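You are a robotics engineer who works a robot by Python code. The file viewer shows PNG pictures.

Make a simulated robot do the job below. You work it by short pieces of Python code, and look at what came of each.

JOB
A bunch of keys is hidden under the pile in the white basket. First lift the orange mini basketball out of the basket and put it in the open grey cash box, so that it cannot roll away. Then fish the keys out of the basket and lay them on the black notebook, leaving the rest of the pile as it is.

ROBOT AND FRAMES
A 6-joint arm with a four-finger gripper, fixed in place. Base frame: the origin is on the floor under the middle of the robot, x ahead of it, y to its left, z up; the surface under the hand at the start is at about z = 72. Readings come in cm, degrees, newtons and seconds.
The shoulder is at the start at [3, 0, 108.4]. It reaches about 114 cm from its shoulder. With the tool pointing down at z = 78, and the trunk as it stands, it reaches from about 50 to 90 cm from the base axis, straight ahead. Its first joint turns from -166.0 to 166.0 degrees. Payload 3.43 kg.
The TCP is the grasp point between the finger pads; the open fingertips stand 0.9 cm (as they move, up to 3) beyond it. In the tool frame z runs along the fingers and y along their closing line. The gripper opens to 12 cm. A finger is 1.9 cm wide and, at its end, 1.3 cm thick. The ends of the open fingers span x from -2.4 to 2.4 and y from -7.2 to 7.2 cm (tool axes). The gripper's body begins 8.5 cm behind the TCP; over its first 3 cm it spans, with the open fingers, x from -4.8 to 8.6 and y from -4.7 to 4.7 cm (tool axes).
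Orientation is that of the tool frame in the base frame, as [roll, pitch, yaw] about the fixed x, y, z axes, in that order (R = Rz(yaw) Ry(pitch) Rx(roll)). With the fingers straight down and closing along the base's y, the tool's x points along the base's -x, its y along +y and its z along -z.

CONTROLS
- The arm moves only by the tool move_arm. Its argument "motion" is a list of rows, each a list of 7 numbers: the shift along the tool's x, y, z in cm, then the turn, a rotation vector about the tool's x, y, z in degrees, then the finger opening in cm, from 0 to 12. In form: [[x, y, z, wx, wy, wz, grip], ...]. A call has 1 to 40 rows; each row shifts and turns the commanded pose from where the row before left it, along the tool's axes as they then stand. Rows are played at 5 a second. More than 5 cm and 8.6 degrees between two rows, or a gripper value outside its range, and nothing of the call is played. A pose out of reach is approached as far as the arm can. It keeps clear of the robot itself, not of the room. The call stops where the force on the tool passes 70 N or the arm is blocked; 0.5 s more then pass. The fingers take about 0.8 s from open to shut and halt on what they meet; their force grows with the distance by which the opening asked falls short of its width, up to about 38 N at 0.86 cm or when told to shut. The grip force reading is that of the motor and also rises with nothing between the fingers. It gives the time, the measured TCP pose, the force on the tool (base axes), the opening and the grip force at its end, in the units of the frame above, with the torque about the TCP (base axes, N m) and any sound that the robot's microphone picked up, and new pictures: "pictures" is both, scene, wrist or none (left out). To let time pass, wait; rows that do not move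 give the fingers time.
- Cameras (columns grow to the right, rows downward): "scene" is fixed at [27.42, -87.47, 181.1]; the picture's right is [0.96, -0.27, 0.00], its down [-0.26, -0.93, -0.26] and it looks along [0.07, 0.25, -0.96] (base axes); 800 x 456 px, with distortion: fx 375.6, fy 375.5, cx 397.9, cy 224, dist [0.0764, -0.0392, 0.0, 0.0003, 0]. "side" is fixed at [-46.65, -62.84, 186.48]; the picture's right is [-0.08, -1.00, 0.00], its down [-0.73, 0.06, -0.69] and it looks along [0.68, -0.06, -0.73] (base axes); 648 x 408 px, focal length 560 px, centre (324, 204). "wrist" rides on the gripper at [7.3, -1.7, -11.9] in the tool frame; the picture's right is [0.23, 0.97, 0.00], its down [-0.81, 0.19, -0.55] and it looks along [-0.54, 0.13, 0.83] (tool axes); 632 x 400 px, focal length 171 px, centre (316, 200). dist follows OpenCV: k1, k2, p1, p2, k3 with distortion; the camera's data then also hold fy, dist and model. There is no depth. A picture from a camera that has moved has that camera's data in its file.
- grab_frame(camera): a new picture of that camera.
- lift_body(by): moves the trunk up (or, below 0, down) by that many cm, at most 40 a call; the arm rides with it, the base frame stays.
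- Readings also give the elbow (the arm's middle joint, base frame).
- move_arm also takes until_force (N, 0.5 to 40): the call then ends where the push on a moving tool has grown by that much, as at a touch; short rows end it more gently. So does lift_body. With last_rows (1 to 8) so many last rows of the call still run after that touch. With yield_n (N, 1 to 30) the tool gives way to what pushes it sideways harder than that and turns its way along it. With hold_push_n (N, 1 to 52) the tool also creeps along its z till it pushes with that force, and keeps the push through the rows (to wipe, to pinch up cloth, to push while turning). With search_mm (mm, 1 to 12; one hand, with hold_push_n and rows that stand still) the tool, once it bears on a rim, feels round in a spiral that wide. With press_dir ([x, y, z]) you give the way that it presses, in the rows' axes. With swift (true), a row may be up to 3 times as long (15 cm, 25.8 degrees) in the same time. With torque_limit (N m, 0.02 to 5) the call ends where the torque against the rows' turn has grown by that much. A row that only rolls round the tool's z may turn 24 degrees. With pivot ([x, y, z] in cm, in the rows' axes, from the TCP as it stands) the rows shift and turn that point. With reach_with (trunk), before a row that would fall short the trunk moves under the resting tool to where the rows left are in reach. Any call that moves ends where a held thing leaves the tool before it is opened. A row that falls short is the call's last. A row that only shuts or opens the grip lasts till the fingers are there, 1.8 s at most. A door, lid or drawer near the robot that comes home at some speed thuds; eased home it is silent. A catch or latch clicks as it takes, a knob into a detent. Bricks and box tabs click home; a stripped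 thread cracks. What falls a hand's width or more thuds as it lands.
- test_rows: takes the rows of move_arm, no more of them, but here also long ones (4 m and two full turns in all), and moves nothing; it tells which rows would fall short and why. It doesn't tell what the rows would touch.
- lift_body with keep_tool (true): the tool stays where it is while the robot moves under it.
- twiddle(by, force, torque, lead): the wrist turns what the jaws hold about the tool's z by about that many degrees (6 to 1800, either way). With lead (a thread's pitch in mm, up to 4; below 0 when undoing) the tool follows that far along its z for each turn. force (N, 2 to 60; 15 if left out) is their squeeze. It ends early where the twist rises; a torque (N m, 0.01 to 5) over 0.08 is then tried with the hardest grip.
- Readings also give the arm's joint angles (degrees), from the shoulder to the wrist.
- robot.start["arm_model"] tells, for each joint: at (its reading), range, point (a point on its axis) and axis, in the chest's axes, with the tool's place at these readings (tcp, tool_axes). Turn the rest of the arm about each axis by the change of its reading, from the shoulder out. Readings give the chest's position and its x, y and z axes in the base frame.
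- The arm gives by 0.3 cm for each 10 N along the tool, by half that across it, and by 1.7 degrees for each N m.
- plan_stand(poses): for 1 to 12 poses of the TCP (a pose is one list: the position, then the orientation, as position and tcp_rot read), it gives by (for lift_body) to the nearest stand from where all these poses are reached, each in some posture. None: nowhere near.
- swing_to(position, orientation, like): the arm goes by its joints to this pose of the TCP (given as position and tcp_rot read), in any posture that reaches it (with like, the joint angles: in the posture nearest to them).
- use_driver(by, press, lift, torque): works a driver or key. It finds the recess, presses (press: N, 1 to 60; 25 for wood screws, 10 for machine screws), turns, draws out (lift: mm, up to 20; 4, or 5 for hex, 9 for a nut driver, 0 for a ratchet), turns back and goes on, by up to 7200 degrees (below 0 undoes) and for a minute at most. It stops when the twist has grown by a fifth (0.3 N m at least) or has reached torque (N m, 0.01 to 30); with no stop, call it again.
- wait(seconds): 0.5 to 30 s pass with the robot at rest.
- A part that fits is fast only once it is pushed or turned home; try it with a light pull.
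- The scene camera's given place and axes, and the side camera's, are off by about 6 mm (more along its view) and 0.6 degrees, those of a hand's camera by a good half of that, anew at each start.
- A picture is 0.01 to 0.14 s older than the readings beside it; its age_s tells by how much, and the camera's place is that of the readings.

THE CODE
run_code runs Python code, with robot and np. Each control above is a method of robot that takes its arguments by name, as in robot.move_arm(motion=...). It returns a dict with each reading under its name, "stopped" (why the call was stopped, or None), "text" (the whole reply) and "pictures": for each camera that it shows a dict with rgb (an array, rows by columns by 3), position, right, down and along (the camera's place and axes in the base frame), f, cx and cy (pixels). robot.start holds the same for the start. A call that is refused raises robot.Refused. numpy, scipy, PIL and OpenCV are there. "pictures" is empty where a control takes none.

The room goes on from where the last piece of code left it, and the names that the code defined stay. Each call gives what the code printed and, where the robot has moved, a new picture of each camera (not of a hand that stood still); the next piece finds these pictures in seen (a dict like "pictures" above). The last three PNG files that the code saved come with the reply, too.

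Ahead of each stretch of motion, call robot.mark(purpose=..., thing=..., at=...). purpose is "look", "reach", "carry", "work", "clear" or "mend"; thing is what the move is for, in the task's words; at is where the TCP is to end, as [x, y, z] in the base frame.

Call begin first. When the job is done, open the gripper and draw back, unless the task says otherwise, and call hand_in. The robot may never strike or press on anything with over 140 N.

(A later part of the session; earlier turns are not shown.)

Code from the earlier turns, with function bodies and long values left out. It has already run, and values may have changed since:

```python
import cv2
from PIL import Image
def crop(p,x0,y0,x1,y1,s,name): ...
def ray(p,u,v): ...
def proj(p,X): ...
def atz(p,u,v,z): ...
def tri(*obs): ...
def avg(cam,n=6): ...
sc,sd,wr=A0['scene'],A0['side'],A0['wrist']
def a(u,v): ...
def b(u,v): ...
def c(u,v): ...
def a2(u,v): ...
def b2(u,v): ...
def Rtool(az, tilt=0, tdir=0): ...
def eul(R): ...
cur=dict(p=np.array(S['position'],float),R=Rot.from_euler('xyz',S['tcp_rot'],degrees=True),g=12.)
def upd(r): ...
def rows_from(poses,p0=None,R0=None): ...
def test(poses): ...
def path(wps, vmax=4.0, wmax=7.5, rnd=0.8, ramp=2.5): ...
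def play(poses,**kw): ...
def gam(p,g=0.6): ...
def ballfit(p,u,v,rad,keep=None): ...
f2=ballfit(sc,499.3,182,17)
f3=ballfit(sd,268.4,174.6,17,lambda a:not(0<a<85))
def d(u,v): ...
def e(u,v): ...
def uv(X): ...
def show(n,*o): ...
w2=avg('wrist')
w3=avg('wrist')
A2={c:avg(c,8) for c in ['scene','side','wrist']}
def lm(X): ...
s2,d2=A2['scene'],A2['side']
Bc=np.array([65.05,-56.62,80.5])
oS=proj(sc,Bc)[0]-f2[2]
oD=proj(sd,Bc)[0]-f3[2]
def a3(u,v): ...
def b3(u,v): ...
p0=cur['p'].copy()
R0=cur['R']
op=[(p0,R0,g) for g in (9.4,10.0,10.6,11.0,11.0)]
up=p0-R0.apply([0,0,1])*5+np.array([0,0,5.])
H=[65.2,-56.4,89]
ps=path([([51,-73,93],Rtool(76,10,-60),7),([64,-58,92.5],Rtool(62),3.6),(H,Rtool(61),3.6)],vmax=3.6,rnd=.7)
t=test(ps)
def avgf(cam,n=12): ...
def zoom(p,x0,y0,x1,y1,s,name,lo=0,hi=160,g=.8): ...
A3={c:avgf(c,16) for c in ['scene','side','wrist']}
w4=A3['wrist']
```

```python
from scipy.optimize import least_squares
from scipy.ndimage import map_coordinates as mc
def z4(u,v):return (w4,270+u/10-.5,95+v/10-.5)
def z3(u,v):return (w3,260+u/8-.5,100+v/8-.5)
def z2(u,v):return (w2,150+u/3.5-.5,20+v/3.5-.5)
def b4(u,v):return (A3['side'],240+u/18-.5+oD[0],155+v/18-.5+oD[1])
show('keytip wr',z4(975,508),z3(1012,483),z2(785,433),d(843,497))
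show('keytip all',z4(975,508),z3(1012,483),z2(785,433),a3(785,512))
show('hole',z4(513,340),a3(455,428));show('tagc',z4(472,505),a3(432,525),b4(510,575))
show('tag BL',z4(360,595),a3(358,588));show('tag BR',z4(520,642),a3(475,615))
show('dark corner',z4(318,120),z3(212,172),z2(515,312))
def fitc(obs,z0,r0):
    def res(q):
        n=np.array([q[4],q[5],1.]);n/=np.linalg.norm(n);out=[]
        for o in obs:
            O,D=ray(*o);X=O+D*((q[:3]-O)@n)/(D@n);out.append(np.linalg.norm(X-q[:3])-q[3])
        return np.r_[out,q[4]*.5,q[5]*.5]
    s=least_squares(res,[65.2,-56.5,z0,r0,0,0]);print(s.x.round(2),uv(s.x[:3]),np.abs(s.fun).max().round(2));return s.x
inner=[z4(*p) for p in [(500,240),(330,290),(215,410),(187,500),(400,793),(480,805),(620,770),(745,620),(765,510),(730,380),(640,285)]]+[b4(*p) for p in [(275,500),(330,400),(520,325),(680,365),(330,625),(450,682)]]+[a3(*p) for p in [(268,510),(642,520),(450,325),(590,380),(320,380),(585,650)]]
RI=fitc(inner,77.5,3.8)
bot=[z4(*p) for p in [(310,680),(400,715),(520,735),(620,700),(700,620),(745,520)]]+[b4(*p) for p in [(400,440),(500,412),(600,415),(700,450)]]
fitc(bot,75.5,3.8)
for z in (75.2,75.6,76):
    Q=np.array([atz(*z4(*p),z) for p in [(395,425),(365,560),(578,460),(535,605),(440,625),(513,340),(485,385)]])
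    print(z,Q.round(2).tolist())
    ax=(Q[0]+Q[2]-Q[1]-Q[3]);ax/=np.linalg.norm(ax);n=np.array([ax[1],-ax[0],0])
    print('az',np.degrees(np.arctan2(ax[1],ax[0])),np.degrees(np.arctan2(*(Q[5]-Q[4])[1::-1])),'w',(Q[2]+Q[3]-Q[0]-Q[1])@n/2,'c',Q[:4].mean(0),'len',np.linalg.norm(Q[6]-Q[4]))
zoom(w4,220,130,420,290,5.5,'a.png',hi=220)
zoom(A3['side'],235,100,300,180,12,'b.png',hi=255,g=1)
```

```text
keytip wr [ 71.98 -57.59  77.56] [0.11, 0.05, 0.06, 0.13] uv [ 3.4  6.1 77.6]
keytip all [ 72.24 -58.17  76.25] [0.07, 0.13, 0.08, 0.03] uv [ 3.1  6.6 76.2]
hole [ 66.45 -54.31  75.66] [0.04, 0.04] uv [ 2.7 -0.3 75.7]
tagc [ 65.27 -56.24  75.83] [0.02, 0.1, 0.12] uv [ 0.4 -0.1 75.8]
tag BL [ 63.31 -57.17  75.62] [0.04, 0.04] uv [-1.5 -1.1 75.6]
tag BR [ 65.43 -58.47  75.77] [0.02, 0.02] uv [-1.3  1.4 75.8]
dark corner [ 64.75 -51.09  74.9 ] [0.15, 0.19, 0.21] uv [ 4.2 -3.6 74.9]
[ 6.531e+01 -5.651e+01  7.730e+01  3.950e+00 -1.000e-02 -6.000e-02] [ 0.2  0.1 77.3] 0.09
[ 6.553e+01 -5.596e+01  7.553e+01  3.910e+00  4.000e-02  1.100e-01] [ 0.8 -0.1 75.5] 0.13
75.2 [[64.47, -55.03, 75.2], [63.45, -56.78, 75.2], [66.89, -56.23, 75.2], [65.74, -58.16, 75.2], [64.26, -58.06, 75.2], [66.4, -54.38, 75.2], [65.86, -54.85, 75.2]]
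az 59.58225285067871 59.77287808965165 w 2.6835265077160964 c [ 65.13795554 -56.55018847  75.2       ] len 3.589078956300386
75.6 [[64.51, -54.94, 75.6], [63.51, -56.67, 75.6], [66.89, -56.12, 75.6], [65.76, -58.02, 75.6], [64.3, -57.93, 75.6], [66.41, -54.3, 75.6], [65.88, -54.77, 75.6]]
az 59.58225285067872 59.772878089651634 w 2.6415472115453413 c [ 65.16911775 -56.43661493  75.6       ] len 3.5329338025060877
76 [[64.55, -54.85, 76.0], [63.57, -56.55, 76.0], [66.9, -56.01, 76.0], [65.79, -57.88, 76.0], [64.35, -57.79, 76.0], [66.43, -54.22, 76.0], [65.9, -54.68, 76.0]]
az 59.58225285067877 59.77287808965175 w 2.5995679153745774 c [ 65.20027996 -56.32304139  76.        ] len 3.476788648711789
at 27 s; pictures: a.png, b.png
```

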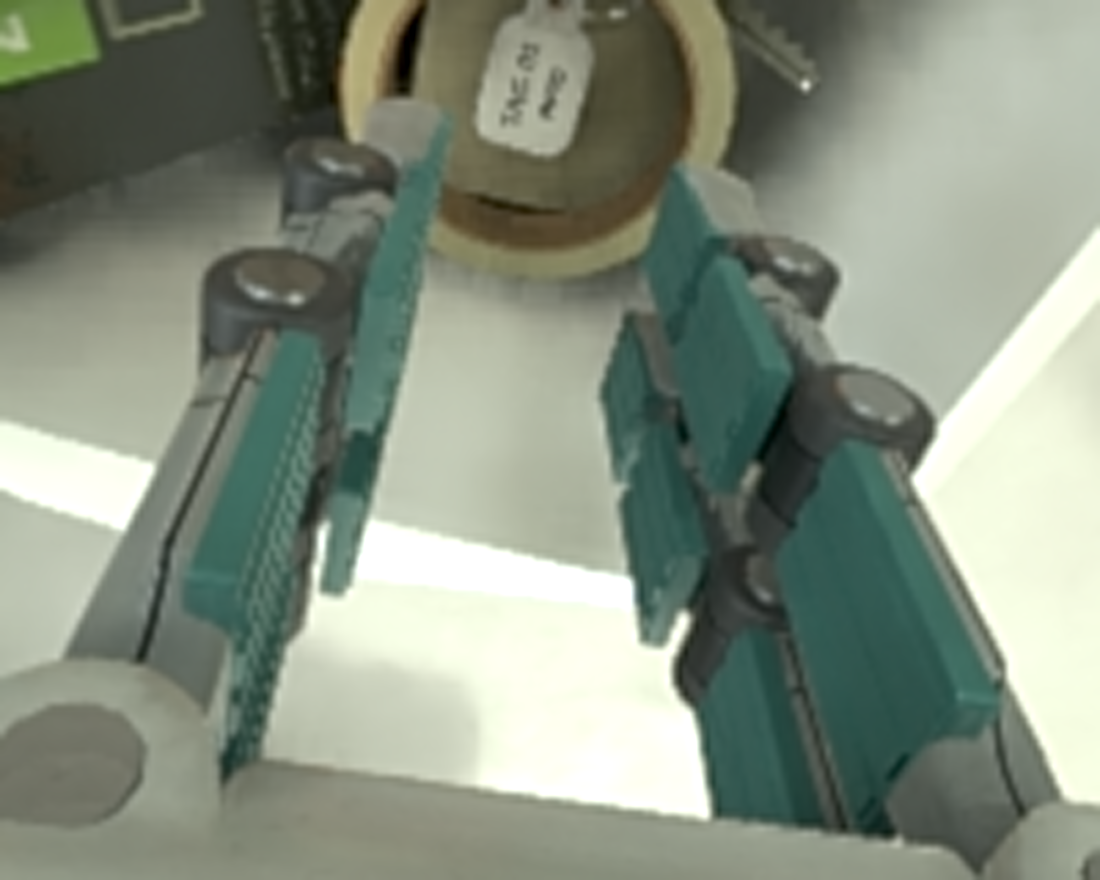

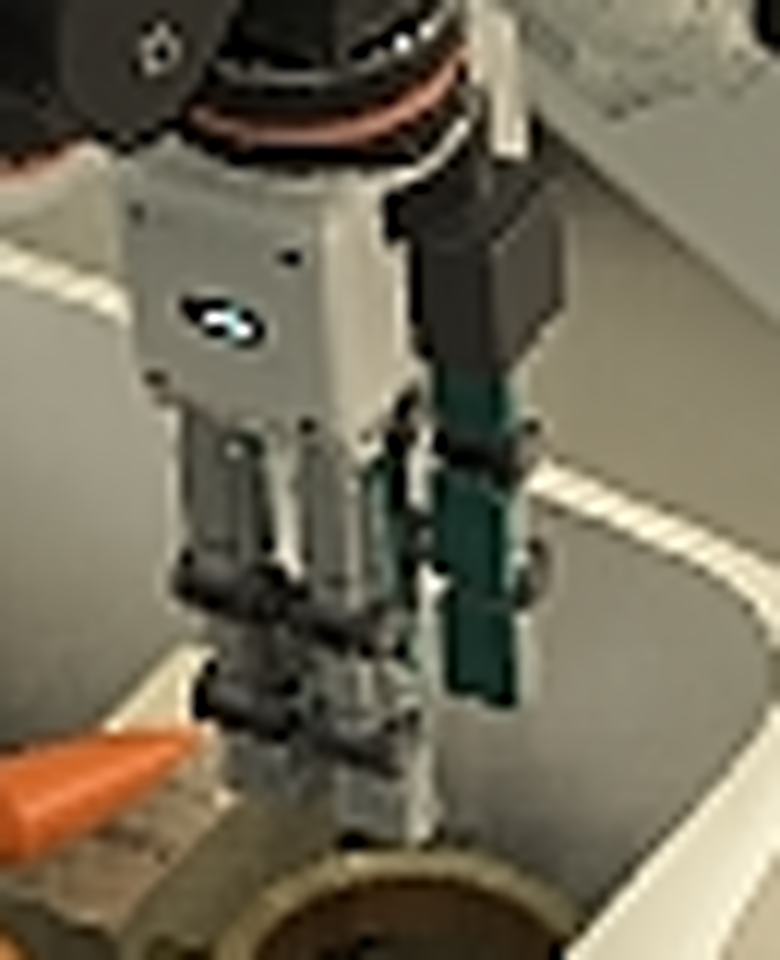

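```python
def z5(u,v):return (w4,220+u/5.5-.5,130+v/5.5-.5)
Pw4,Rw4=cur['p'].copy(),cur['R']
def tl(o,x=2.4):
    O,D=ray(*o);O=Rw4.inv().apply(O-Pw4);D=Rw4.inv().apply(D);return (O+D*(x-O[0])/D[0]).round(2)
for n,p in dict(Ltip=(453,120),Rtip=(675,163),Lout=(368,115),Rout=(752,190),Lkn=(283,160),Rkn=(838,275),Lknc=(338,163),Rknc=(788,262),Lk2=(203,280),Rk2=(935,420)).items():print(n,tl(z5(*p)),tl(z5(*p),2.3))
def tly(o,y):
    O,D=ray(*o);O=Rw4.inv().apply(O-Pw4);D=Rw4.inv().apply(D);return (O+D*(y-O[1])/D[1]).round(2)
for p in [(675,163),(642,258),(627,315),(600,385)]:print(tly(z5(*p),1.8))
zoom(w4,285,98,365,150,14,'a.png',hi=110,g=.7)
zoom(w2,275,105,385,155,10,'b.png',hi=100,g=.7)
zoom(s2,478,162,526,204,22,'c.png',lo=30,hi=130,g=1)
```

```text
Ltip [ 2.4  -1.79  2.55] [ 2.3  -1.8   2.86]
Rtip [2.4  1.86 2.96] [2.3  1.93 3.27]
Lout [ 2.4  -3.02  1.91] [ 2.3  -3.05  2.2 ]
Rout [2.4  3.1  2.51] [2.3  3.2  2.81]
Lkn [ 2.4  -3.76 -0.42] [ 2.3  -3.8  -0.19]
Rkn [ 2.4   3.8  -0.17] [2.3  3.92 0.07]
Lknc [ 2.4  -3.12 -0.13] [ 2.3  -3.14  0.11]
Rknc [ 2.4   3.08 -0.11] [2.3  3.18 0.14]
Lk2 [ 2.4  -3.8  -3.73] [ 2.3  -3.85 -3.56]
Rk2 [ 2.4   3.95 -3.56] [ 2.3   4.06 -3.39]
[2.48 1.8  2.71]
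[0.71 1.8  2.8 ]
[-0.28  1.8   2.53]
[-1.97  1.8   2.79]
at 27 s; pictures: a.png, b.png, c.png
```

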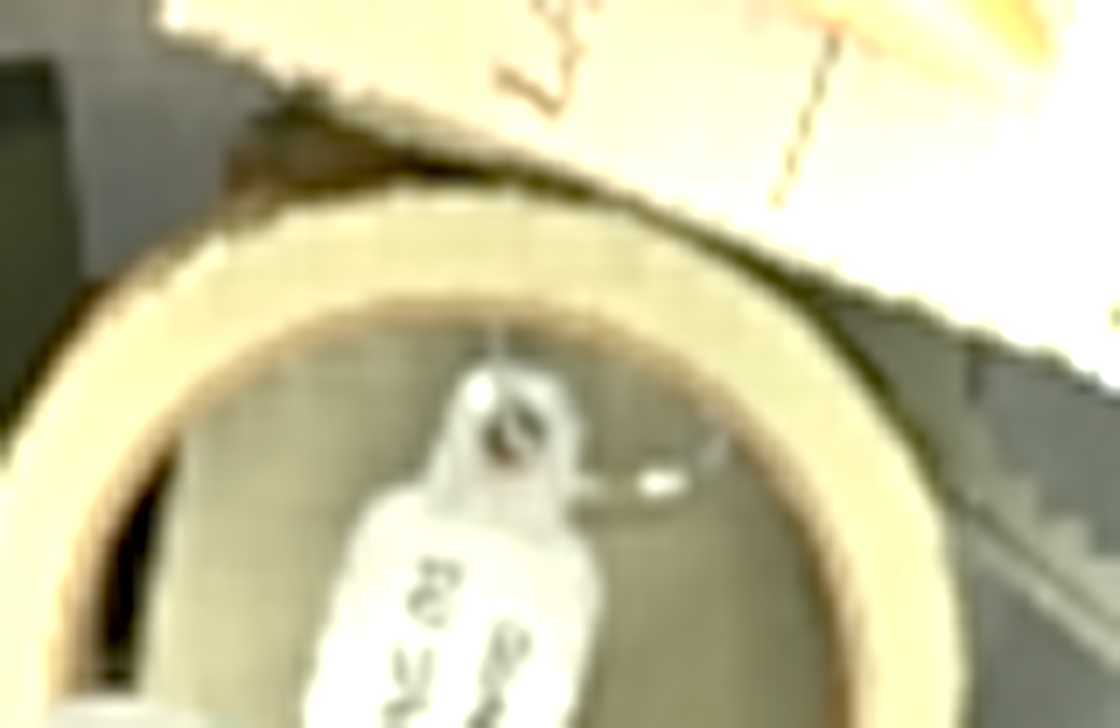

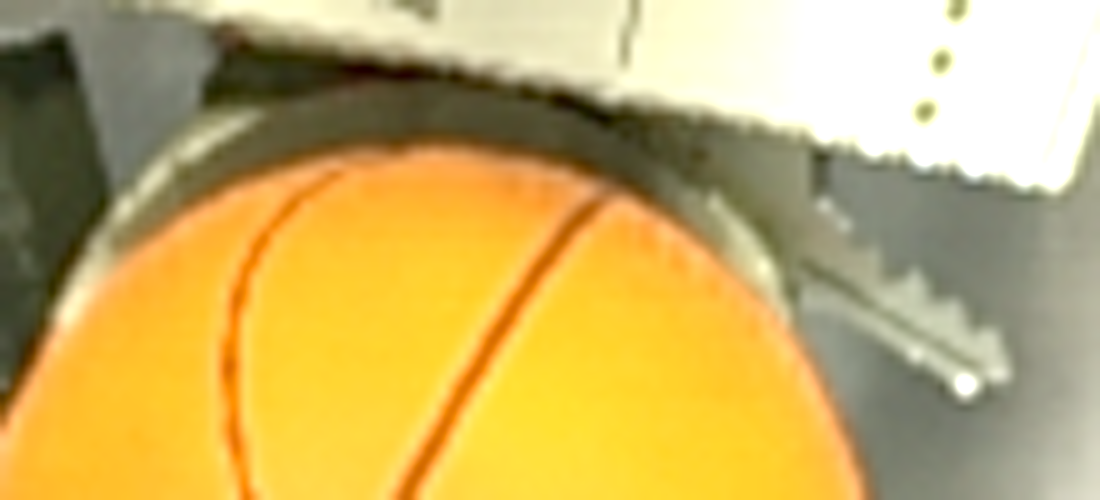

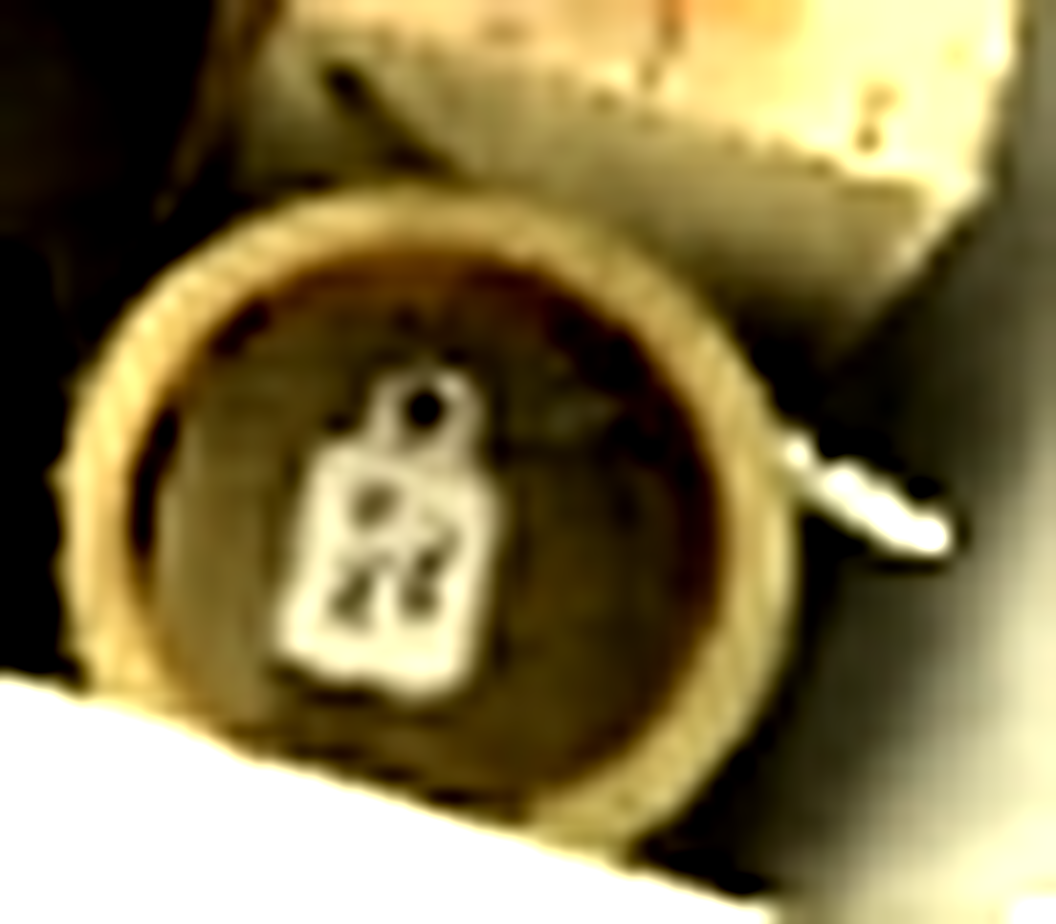

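```python
def a5(u,v):return (s2,478+u/22-.5+oS[0],162+v/22-.5+oS[1])
show('brass tip',a5(335,75),b4(135,432))
K=np.array([65.25,-56.46,77.9])
robot.mark(purpose='reach',thing='bunch of keys',at=K.tolist())
r=play(path([([K[0],K[1],81.2],Rtool(59.7),3.2)],vmax=1.6,ramp=2))
w5=avgf('wrist',12);Pw5,Rw5=cur['p'].copy(),cur['R']
zoom(w5,250,110,400,250,7.5,'a.png',hi=150)
```

```text
brass tip [ 65.54 -50.64  79.17] [0.02, 0.02] uv [ 5.1 -3.3 79.2]
time_s: 29.1
position: [65.35, -56.61, 81.09]
tcp_rot: [179.9, 0.1, 60.0]
contact_force: [0.3, -0.8, -0.4]
wrist_torque: [0.01, -0.01, -0.02]
gripper_width: 3.28
gripper_force: 0.1
joint angles: [42.3, 65.6, 0.0, 111.1, -0.1, 89.7, 77.8]
elbow: [31.1, -25.77, 119.62]
joints allow a turn about the tool's z of: [90.0, -250.0]
trunk travel left (down, up): [-1.1, 52.9]
chest position: [0.38, -0.25, 102.31]
chest axes: [[1.0, 0.0, -0.0035], [0.0, 1.0, 0.0022], [0.0035, -0.0022, 1.0]]
at 29 s; pictures: scene, wrist, side, a.png
```

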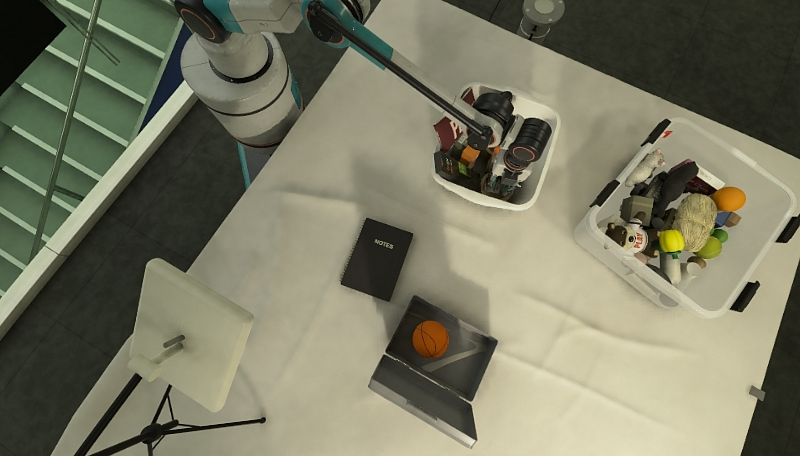

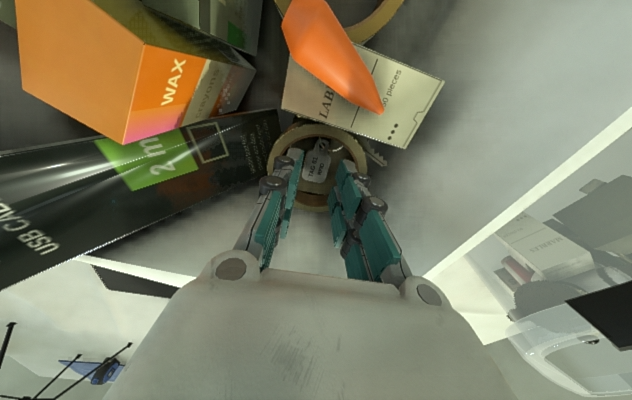

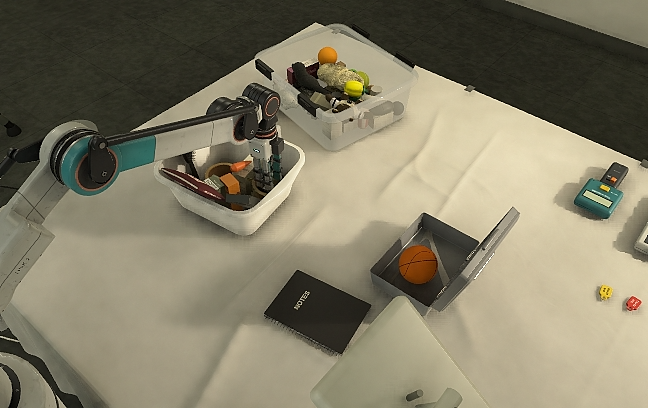

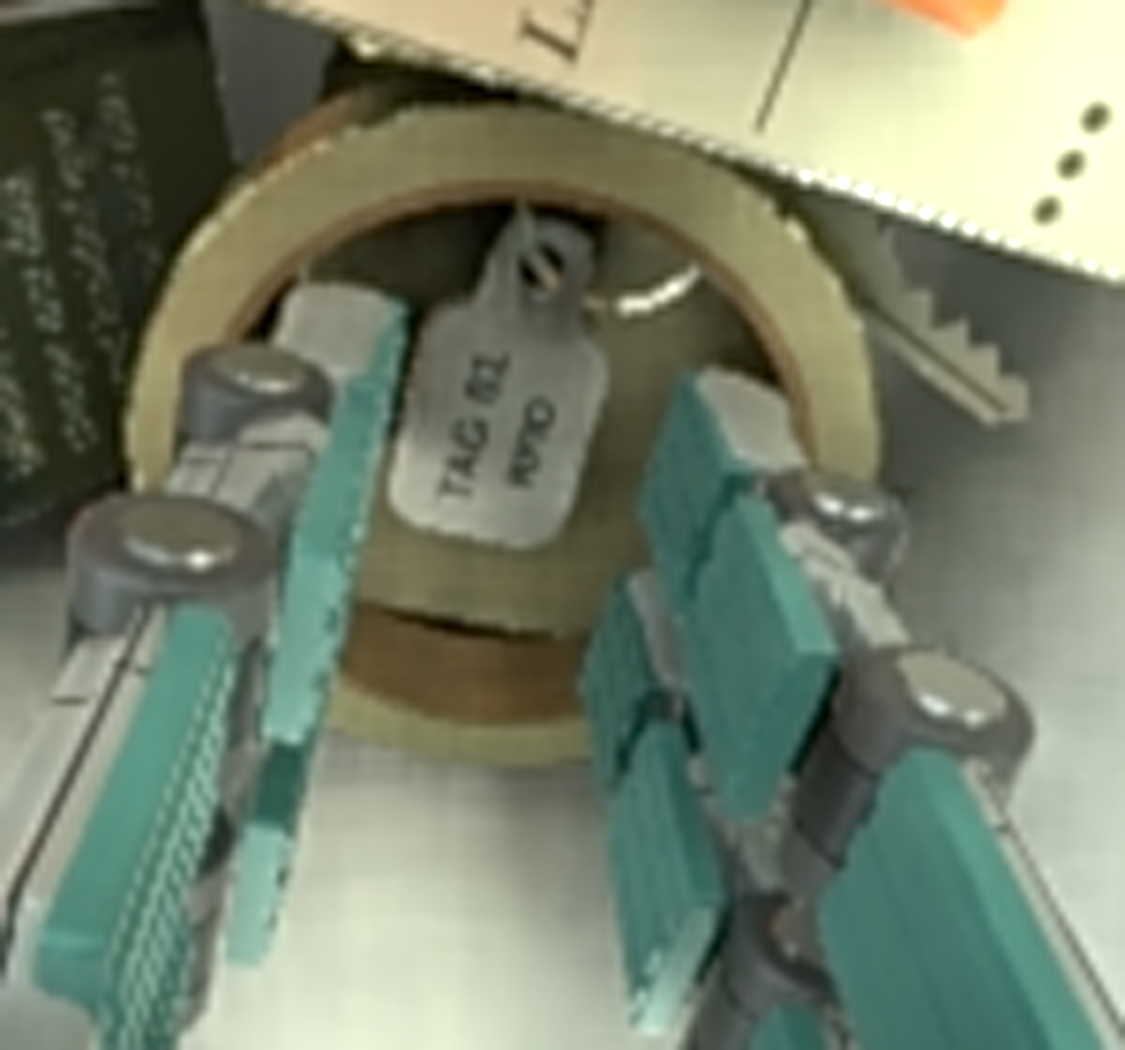

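```python
def z6(u,v):return (w5,250+u/7.5-.5,110+v/7.5-.5)
def T5(X):return Rw5.inv().apply(np.array(X)-Pw5).round(2)
X=show('hole',z6(540,265),z4(513,340),a3(455,428));print(T5(X))
X=show('hole',z6(540,265),z4(513,340));print(T5(X))
X=show('tagc',z6(497,428),z4(472,505),a3(432,525),b4(510,575));print(T5(X))
for z in (75.7,):
    print([T5(atz(*z6(*p),z)).tolist() for p in [(415,360),(388,480),(607,385),(565,505),(465,537),(515,318)]])
in5=[z6(*p) for p in [(222,335),(300,243),(400,193),(500,178),(600,192),(700,243),(775,330),(808,410),(345,672),(420,712),(500,725),(575,718)]]
for z in (77.0,77.3,77.6):
    Q=np.array([Rw5.inv().apply(atz(*o,z)-Pw5) for o in in5])
    s=least_squares(lambda q:np.hypot(Q[:,0]-q[0],Q[:,1]-q[1])-q[2],[0,0,3.8]);print(z,s.x.round(2),abs(s.fun).max().round(2))
q=fitc(inner+in5,77.3,3.8);print(T5(q[:3]))
```

```text
hole [ 66.49 -54.33  75.64] [0.09, 0.08, 0.0] uv [ 2.7 -0.3 75.6]
[ 2.55 -0.16  5.45]
hole [ 66.51 -54.24  76.02] [0.08, 0.08] uv [ 2.8 -0.3 76. ]
[ 2.64 -0.19  5.07]
tagc [ 65.3  -56.26  75.82] [0.11, 0.03, 0.09, 0.14] uv [ 0.4 -0.1 75.8]
[ 0.29 -0.23  5.27]
[[0.92, -1.45, 5.39], [-0.95, -1.48, 5.39], [1.18, 1.24, 5.39], [-0.75, 1.14, 5.39], [-1.61, -0.19, 5.39], [1.81, -0.24, 5.39]]
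77.0 [-0.02  0.06  4.01] 0.13
77.3 [0.11 0.02 3.94] 0.13
77.6 [ 0.25 -0.01  3.86] 0.13
[ 6.534e+01 -5.651e+01  7.732e+01  3.950e+00 -1.000e-02 -4.000e-02] [ 0.3  0.1 77.3] 0.16
[ 0.09 -0.07  3.77]
at 29 s; pictures: none, as the robot has not moved
```

```python
rows=[[.05,-.06,.4,0,0,0,3.2],[.05,-.06,.4,0,0,0,3.2]]+[[0,0,.25,0,0,0,3.2]]*7+[[0,0,.15,0,0,0,3.2]]*8
r=robot.move_arm(motion=rows,until_force=2.5);upd(r);print(r['text'])
w6=avgf('wrist',8)
zoom(w6,240,110,410,270,6.5,'a.png',hi=150)
```

```text
time_s: 30.3
position: [65.24, -56.36, 80.49]
tcp_rot: [-180.0, 0.1, 60.0]
contact_force: [0.2, 0.3, 0.0]
wrist_torque: [0.0, 0.05, -0.01]
gripper_width: 3.28
gripper_force: 0.0
joint angles: [42.2, 65.8, 0.0, 111.9, -0.1, 89.7, 77.9]
elbow: [31.17, -25.46, 119.42]
joints allow a turn about the tool's z of: [90.0, -250.0]
trunk travel left (down, up): [-1.1, 52.9]
chest position: [0.38, -0.25, 102.31]
chest axes: [[1.0, 0.0, -0.0035], [0.0, 1.0, 0.0022], [0.0035, -0.0022, 1.0]]
stopped in row 4: the force on the tool changed by as much as was asked; the commanded pose now lies on the row's line, as far along as the tool got
at 30 s; pictures: scene, wrist, side, a.png
```

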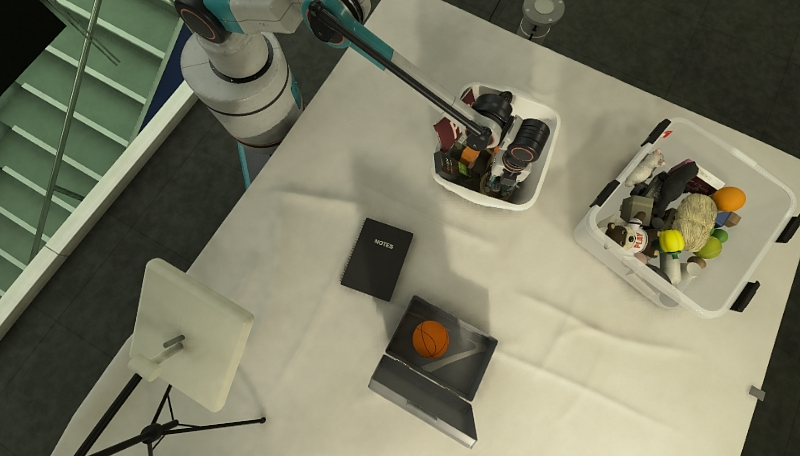

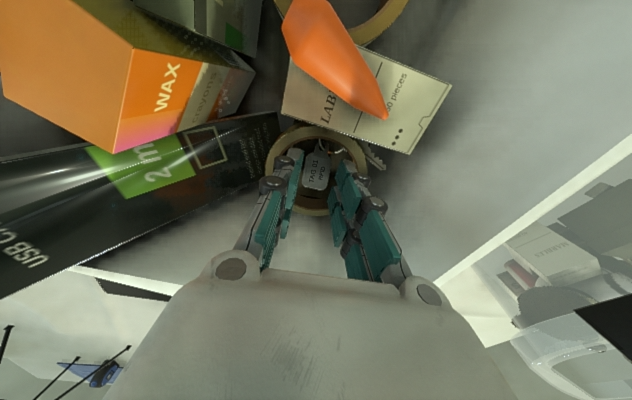

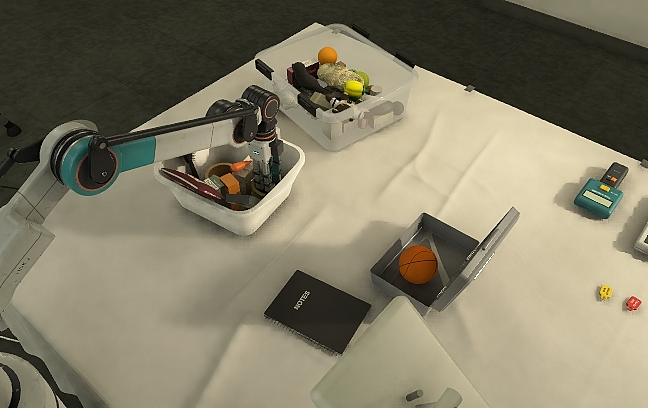

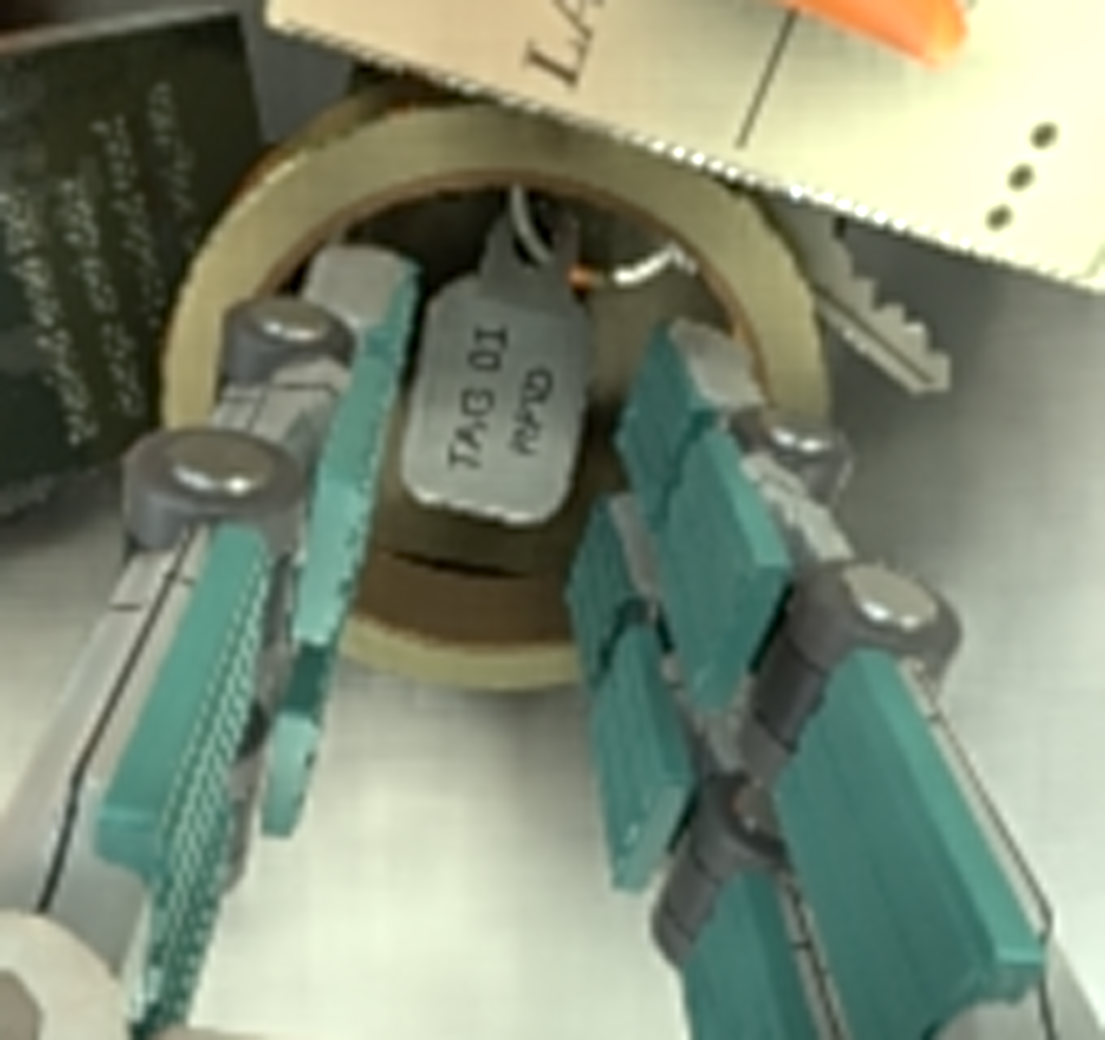

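```python
Pw6,Rw6=cur['p'].copy(),cur['R']
def z7(u,v):return (w6,240+u/6.5-.5,110+v/6.5-.5)
def T6(X):return Rw6.inv().apply(np.array(X)-Pw6).round(2)
in6=[z7(*p) for p in [(255,290),(320,222),(400,183),(490,168),(580,180),(670,225),(735,295),(765,375),(345,605),(420,635),(500,646),(570,640)]]
out6=[z7(*p) for p in [(162,400),(185,290),(250,195),(350,128),(450,103),(780,245),(820,330),(832,410),(345,655),(420,682),(500,690),(580,680)]]
for pts in (in6,out6):
  for z in (77.3,77.6,77.9):
    Q=np.array([Rw6.inv().apply(atz(*o,z)-Pw6) for o in pts])
    s=least_squares(lambda q:np.hypot(Q[:,0]-q[0],Q[:,1]-q[1])-q[2],[0,0,3.8]);print(z,s.x.round(2),abs(s.fun).max().round(2))
for z in (75.7,76.2,76.7,77.2):
    print(z,[T6(atz(*z7(*p),z)).tolist() for p in [(425,320),(590,340),(402,460),(575,480),(480,515),(535,235)]])
w6b=avgf('wrist',8)
zoom(w6b,260,115,385,225,9,'a.png',hi=150)
zoom(w5,260,115,385,225,9,'b.png',hi=150)
sd6=avgf('side',10);zoom(sd6,240,155,296,205,18,'c.png',hi=200)
```

```text
77.3 [-0.03 -0.01  3.92] 0.1
77.6 [ 0.11 -0.04  3.84] 0.1
77.9 [ 0.26 -0.07  3.77] 0.09
77.3 [-0.06  0.01  4.83] 0.12
77.6 [ 0.08 -0.02  4.73] 0.12
77.9 [ 0.23 -0.05  4.63] 0.12
75.7 [[0.92, -1.37, 4.79], [1.19, 1.21, 4.79], [-1.55, -1.27, 4.79], [-1.26, 1.64, 4.79], [-2.29, 0.23, 4.79], [2.57, -0.03, 4.79]]
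76.2 [[1.1, -1.38, 4.29], [1.37, 1.12, 4.29], [-1.29, -1.29, 4.29], [-1.0, 1.54, 4.29], [-2.01, 0.17, 4.29], [2.71, -0.08, 4.29]]
76.7 [[1.29, -1.39, 3.79], [1.54, 1.04, 3.79], [-1.03, -1.3, 3.79], [-0.75, 1.44, 3.79], [-1.72, 0.12, 3.79], [2.85, -0.13, 3.79]]
77.2 [[1.47, -1.4, 3.29], [1.72, 0.95, 3.29], [-0.77, -1.31, 3.29], [-0.5, 1.34, 3.29], [-1.44, 0.06, 3.29], [2.98, -0.18, 3.28]]
at 30 s; pictures: a.png, b.png, c.png
```

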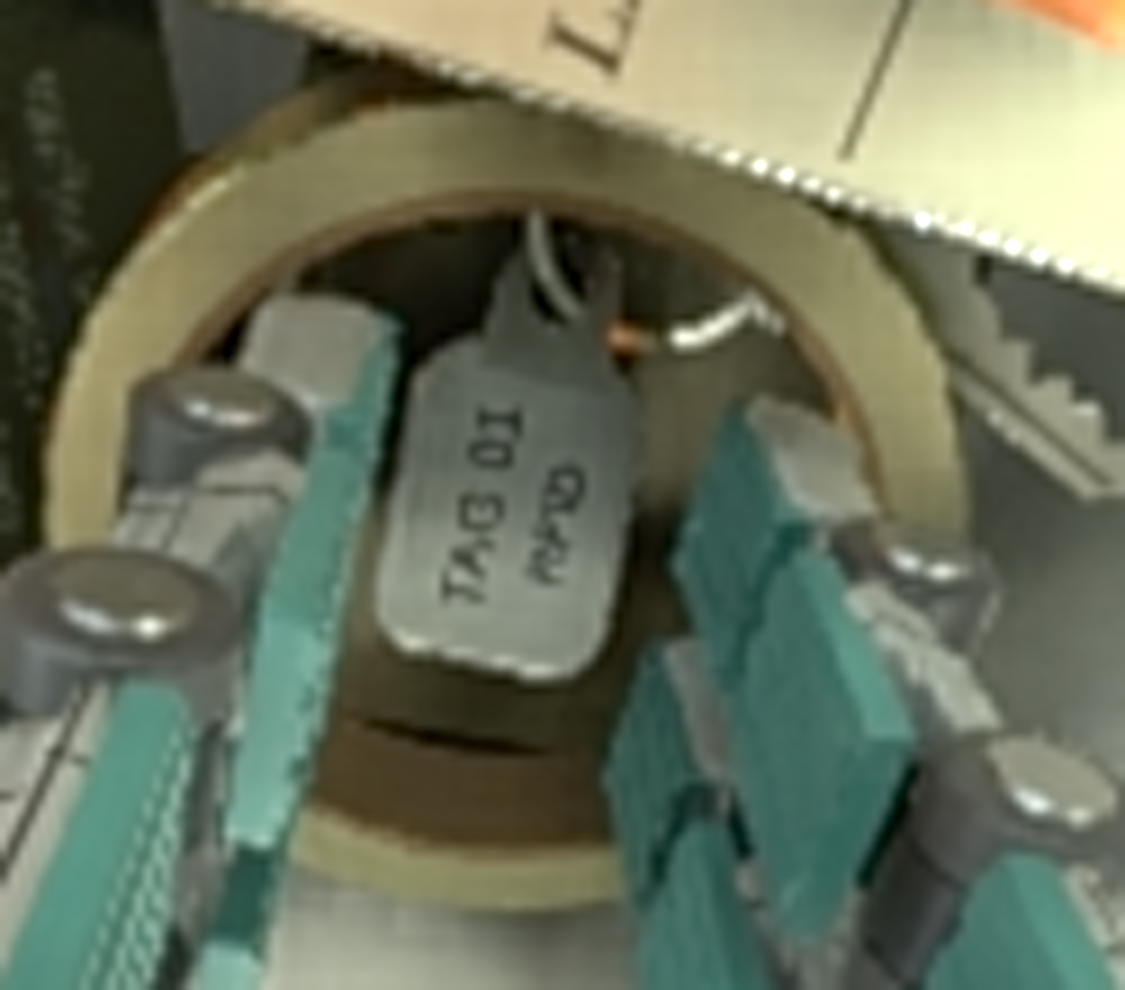

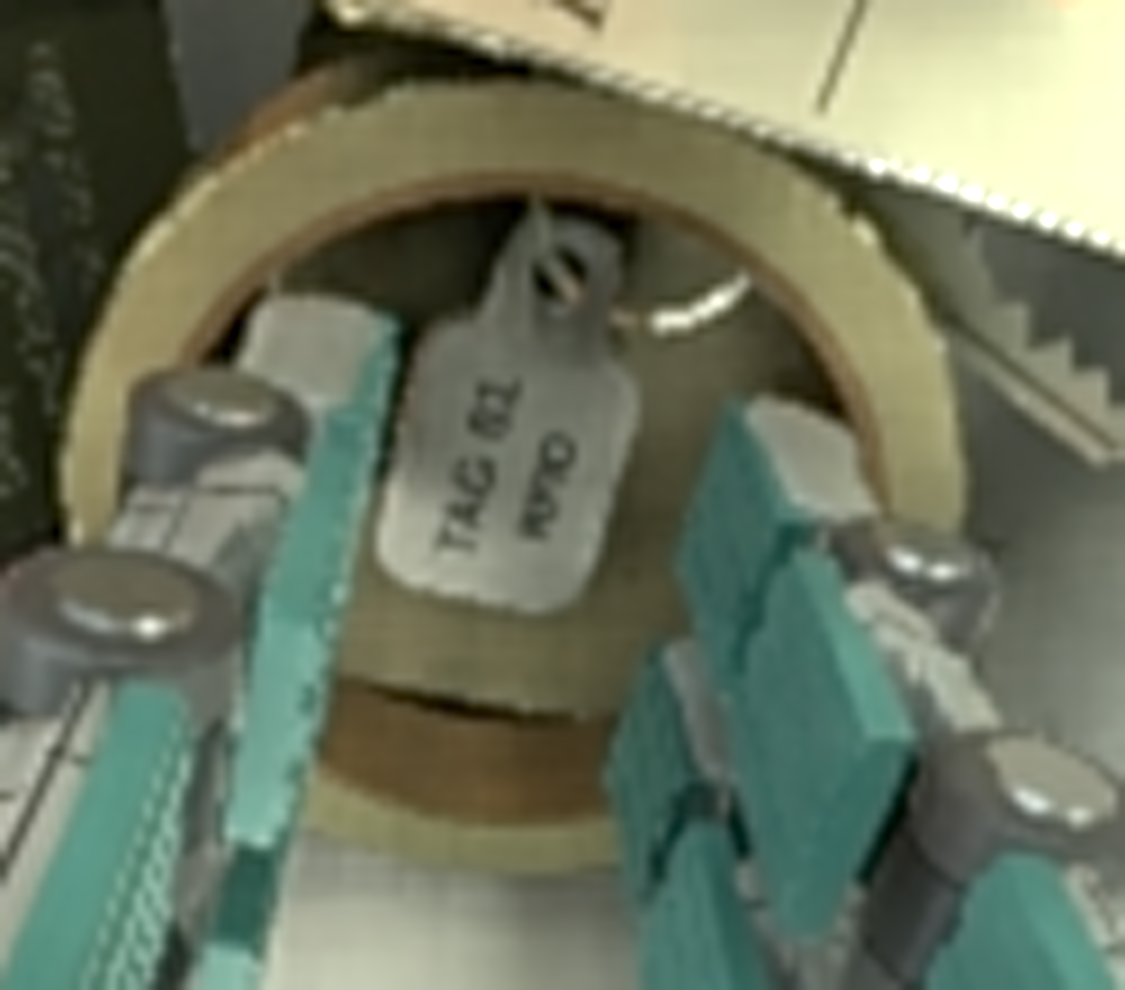

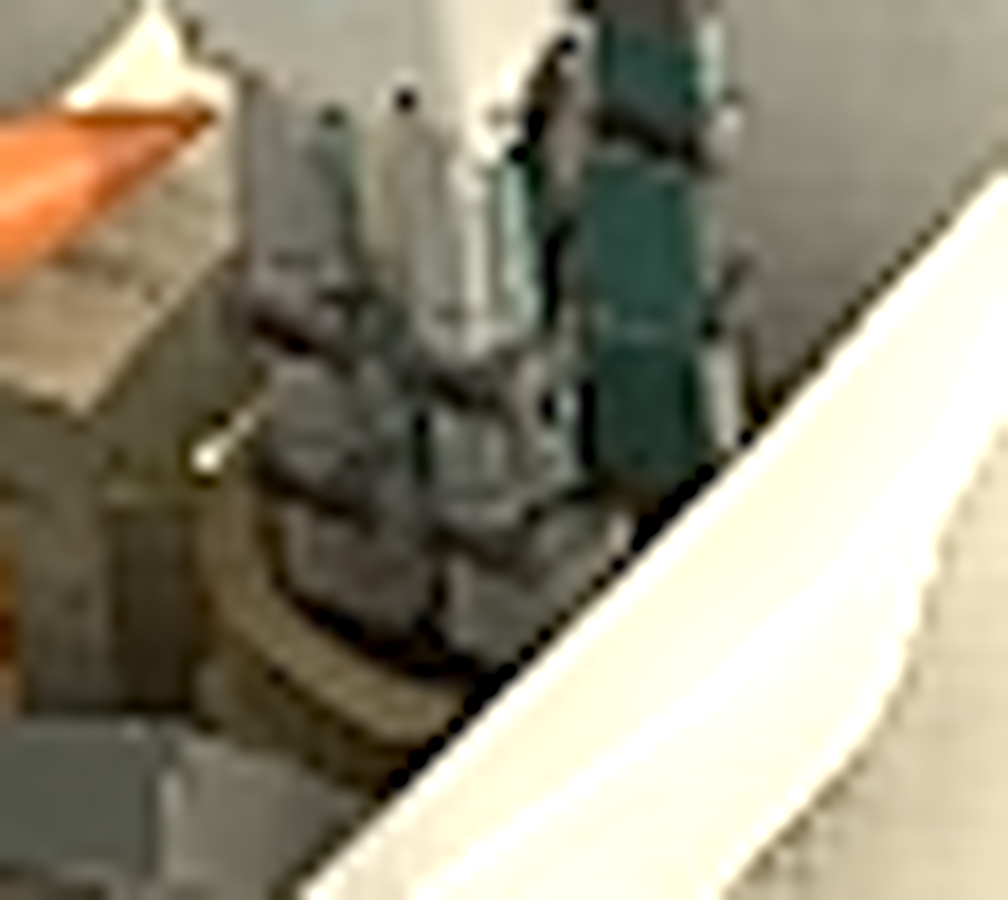

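```python
rows=[[.08,0,0,0,0,0,2.93]]+[[0,0,0,0,0,0,2.93]]+[[0,0,.15,0,0,0,2.93]]*16
r=robot.move_arm(motion=rows,until_force=3);upd(r);cur['g']=2.93;print(r['text'])
w7=avgf('wrist',8);Pw7,Rw7=cur['p'].copy(),cur['R']
zoom(w7,255,120,390,245,8,'a.png',hi=150)
sd7=avgf('side',10);zoom(sd7,240,155,296,205,18,'c.png',hi=200)
```

```text
time_s: 34.1
position: [65.36, -56.37, 78.57]
tcp_rot: [-180.0, 0.1, 60.0]
contact_force: [0.5, 0.4, 0.1]
wrist_torque: [0.0, 0.04, -0.01]
gripper_width: 2.86
gripper_force: 0.1
joint angles: [42.1, 67.2, 0.0, 113.4, -0.1, 89.7, 78.1]
elbow: [31.44, -25.45, 118.77]
joints allow a turn about the tool's z of: [90.0, -250.0]
trunk travel left (down, up): [-1.1, 52.9]
chest position: [0.38, -0.25, 102.31]
chest axes: [[1.0, 0.0, -0.0035], [0.0, 1.0, 0.0023], [0.0035, -0.0023, 1.0]]
stopped in row 17: the force on the tool changed by as much as was asked; the commanded pose now lies on the row's line, as far along as the tool got
at 34 s; pictures: scene, wrist, side, a.png, c.png
```

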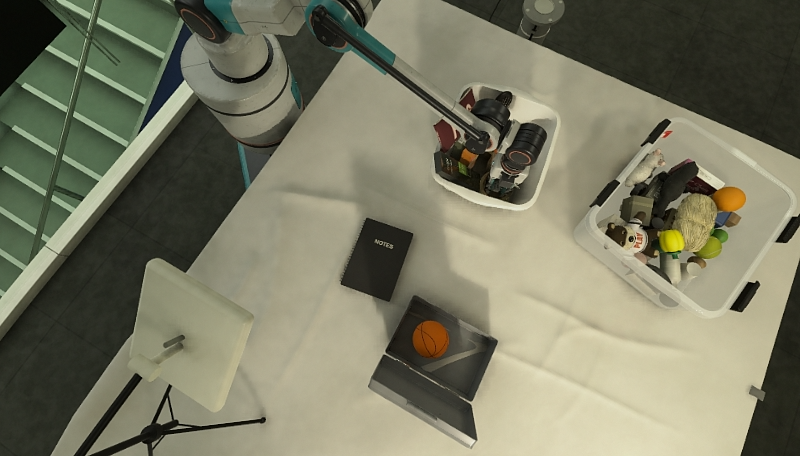

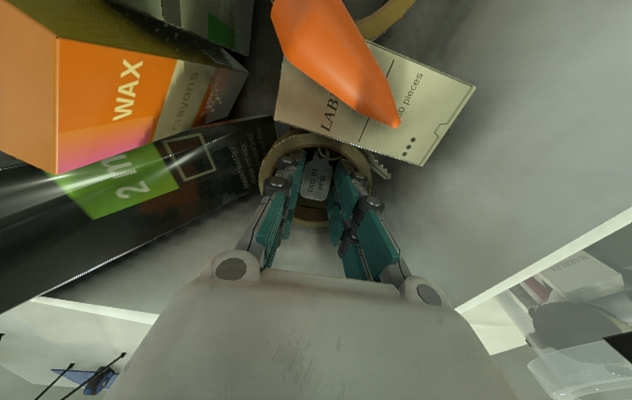

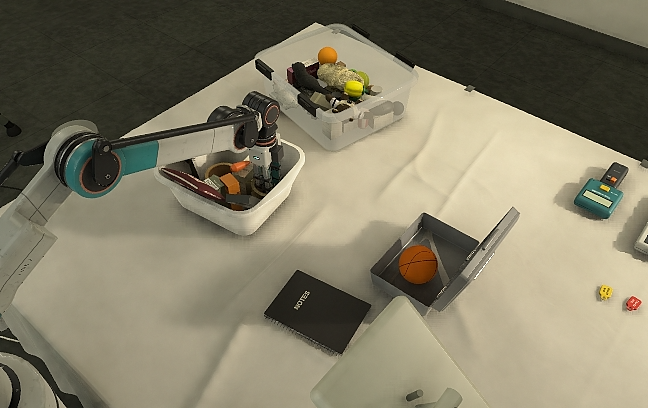

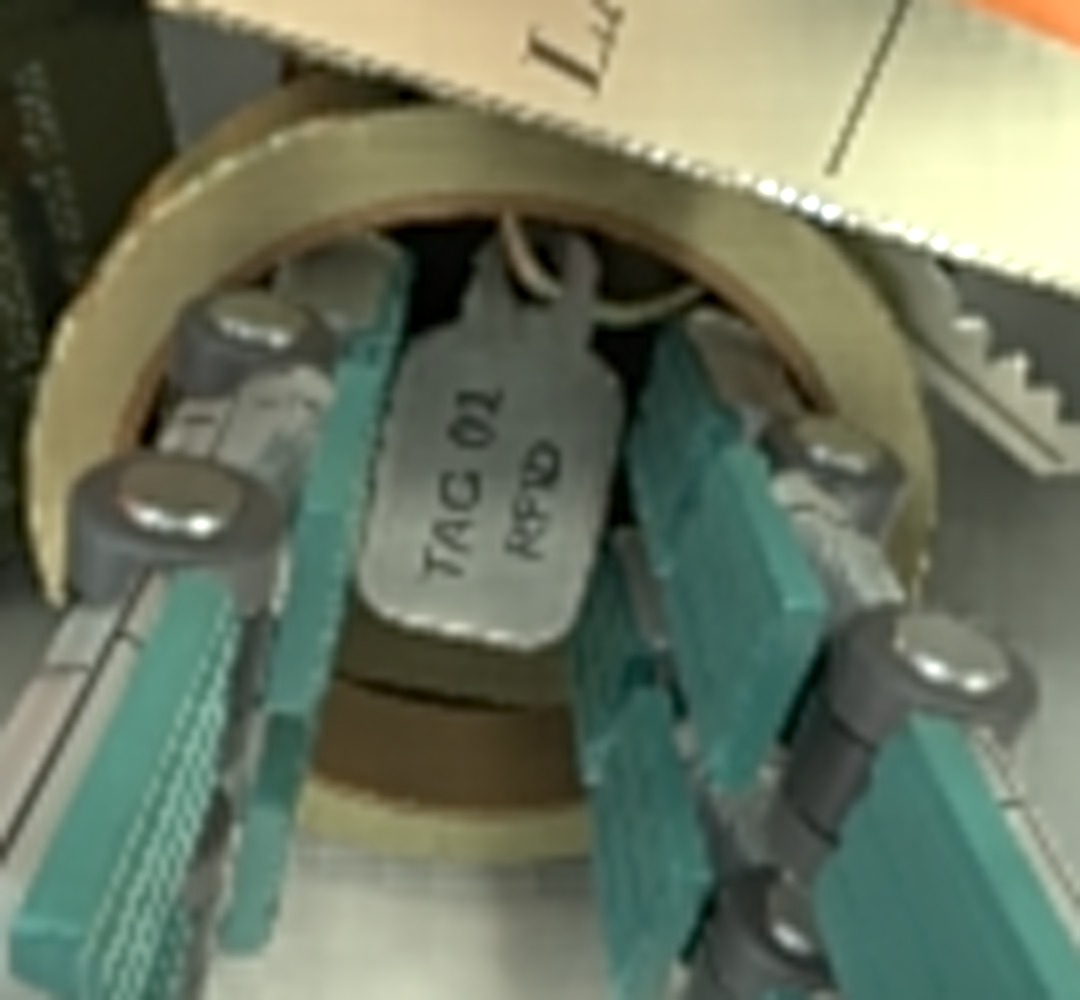

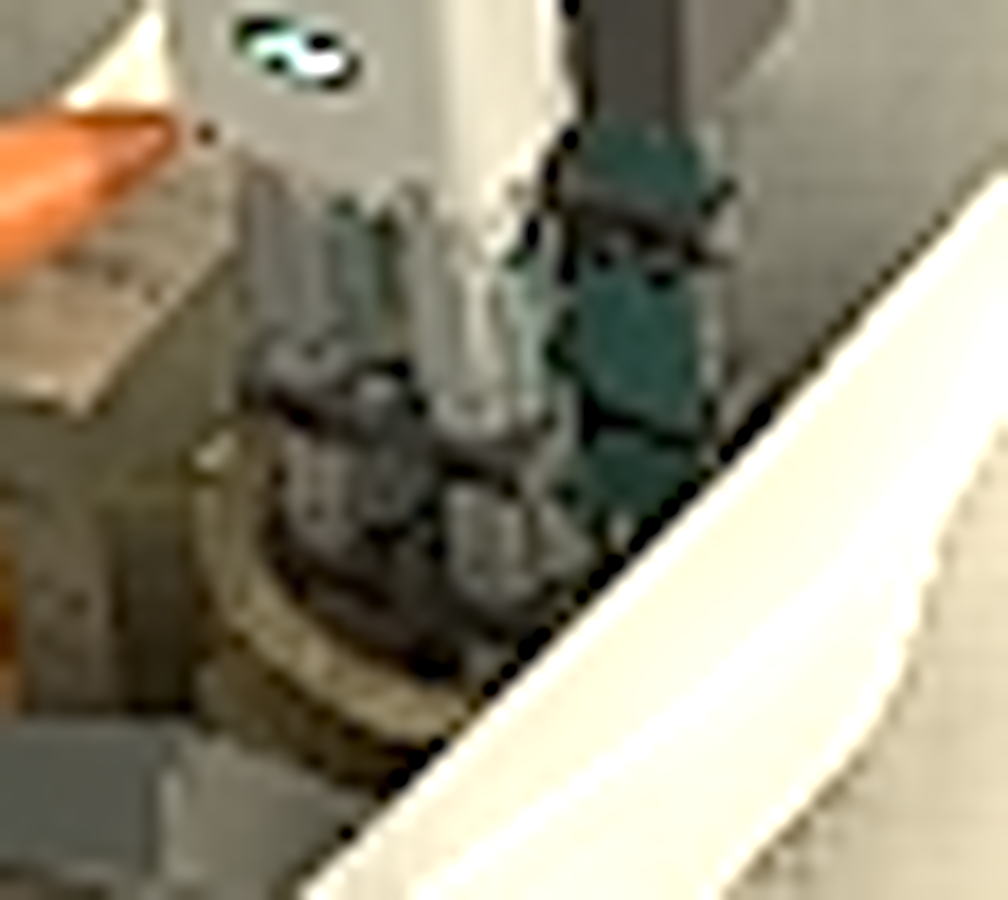

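```python
def z8(u,v):return (w7,255+u/8-.5,120+v/8-.5)
def tz(o,z,Pw,Rw):
    O,D=ray(*o);O=Rw.inv().apply(O-Pw);D=Rw.inv().apply(D);return (O+D*(z-O[2])/D[2]).round(2)
for z in (1.5,2,2.5,3):
    print(z,[tz(z8(*p),z,Pw7,Rw7)[:2].tolist() for p in [(397,385),(622,425),(358,555),(592,585),(470,635),(540,280)]])
for p in [(412,262),(680,310),(630,440),(612,527)]:print([tz(z8(*p),z,Pw7,Rw7).tolist() for z in (2.6,2.9)])
```

```text
1.5 [[1.51, -1.33], [1.6, 1.07], [-0.6, -1.37], [-0.38, 1.29], [-1.36, 0.09], [2.92, -0.16]]
2 [[1.29, -1.32], [1.39, 1.18], [-0.89, -1.36], [-0.66, 1.4], [-1.68, 0.15], [2.76, -0.1]]
2.5 [[1.08, -1.31], [1.18, 1.28], [-1.18, -1.35], [-0.95, 1.51], [-2.0, 0.21], [2.6, -0.04]]
3 [[0.86, -1.3], [0.97, 1.38], [-1.47, -1.34], [-1.23, 1.62], [-2.32, 0.28], [2.44, 0.01]]
[[2.45, -1.42, 2.6], [2.35, -1.41, 2.9]]
[[2.59, 1.54, 2.6], [2.5, 1.6, 2.9]]
[[0.98, 1.44, 2.6], [0.85, 1.5, 2.9]]
[[-0.17, 1.55, 2.6], [-0.32, 1.62, 2.9]]
at 34 s; pictures: none, as the robot has not moved
```

```python
r=robot.move_arm(motion=[[0]*6+[2.4],[0]*6+[1.8],[0]*6+[1.8]]);upd(r);cur['g']=1.8;print(r['text'])
w8=avgf('wrist',8)
zoom(w8,255,120,390,245,8,'a.png',hi=150)
```

```text
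time_s: 35.3
position: [65.29, -56.3, 78.47]
tcp_rot: [-179.8, 0.2, 59.9]
contact_force: [0.3, -0.9, -0.1]
mean force: [0.06, 0.11, 0.19]
wrist_torque: [-0.01, -0.01, 0.0]
gripper_width: 2.6
gripper_force: 35.3
joint angles: [42.1, 67.4, 0.0, 113.2, -0.2, 89.9, 78.0]
elbow: [31.63, -25.62, 118.24]
joints allow a turn about the tool's z of: [90.0, -250.0]
trunk travel left (down, up): [-1.1, 52.9]
chest position: [0.39, -0.25, 102.31]
chest axes: [[1.0, 0.0, -0.0035], [0.0, 1.0, 0.0023], [0.0035, -0.0023, 1.0]]
at 36 s; pictures: scene, wrist, side, a.png
```

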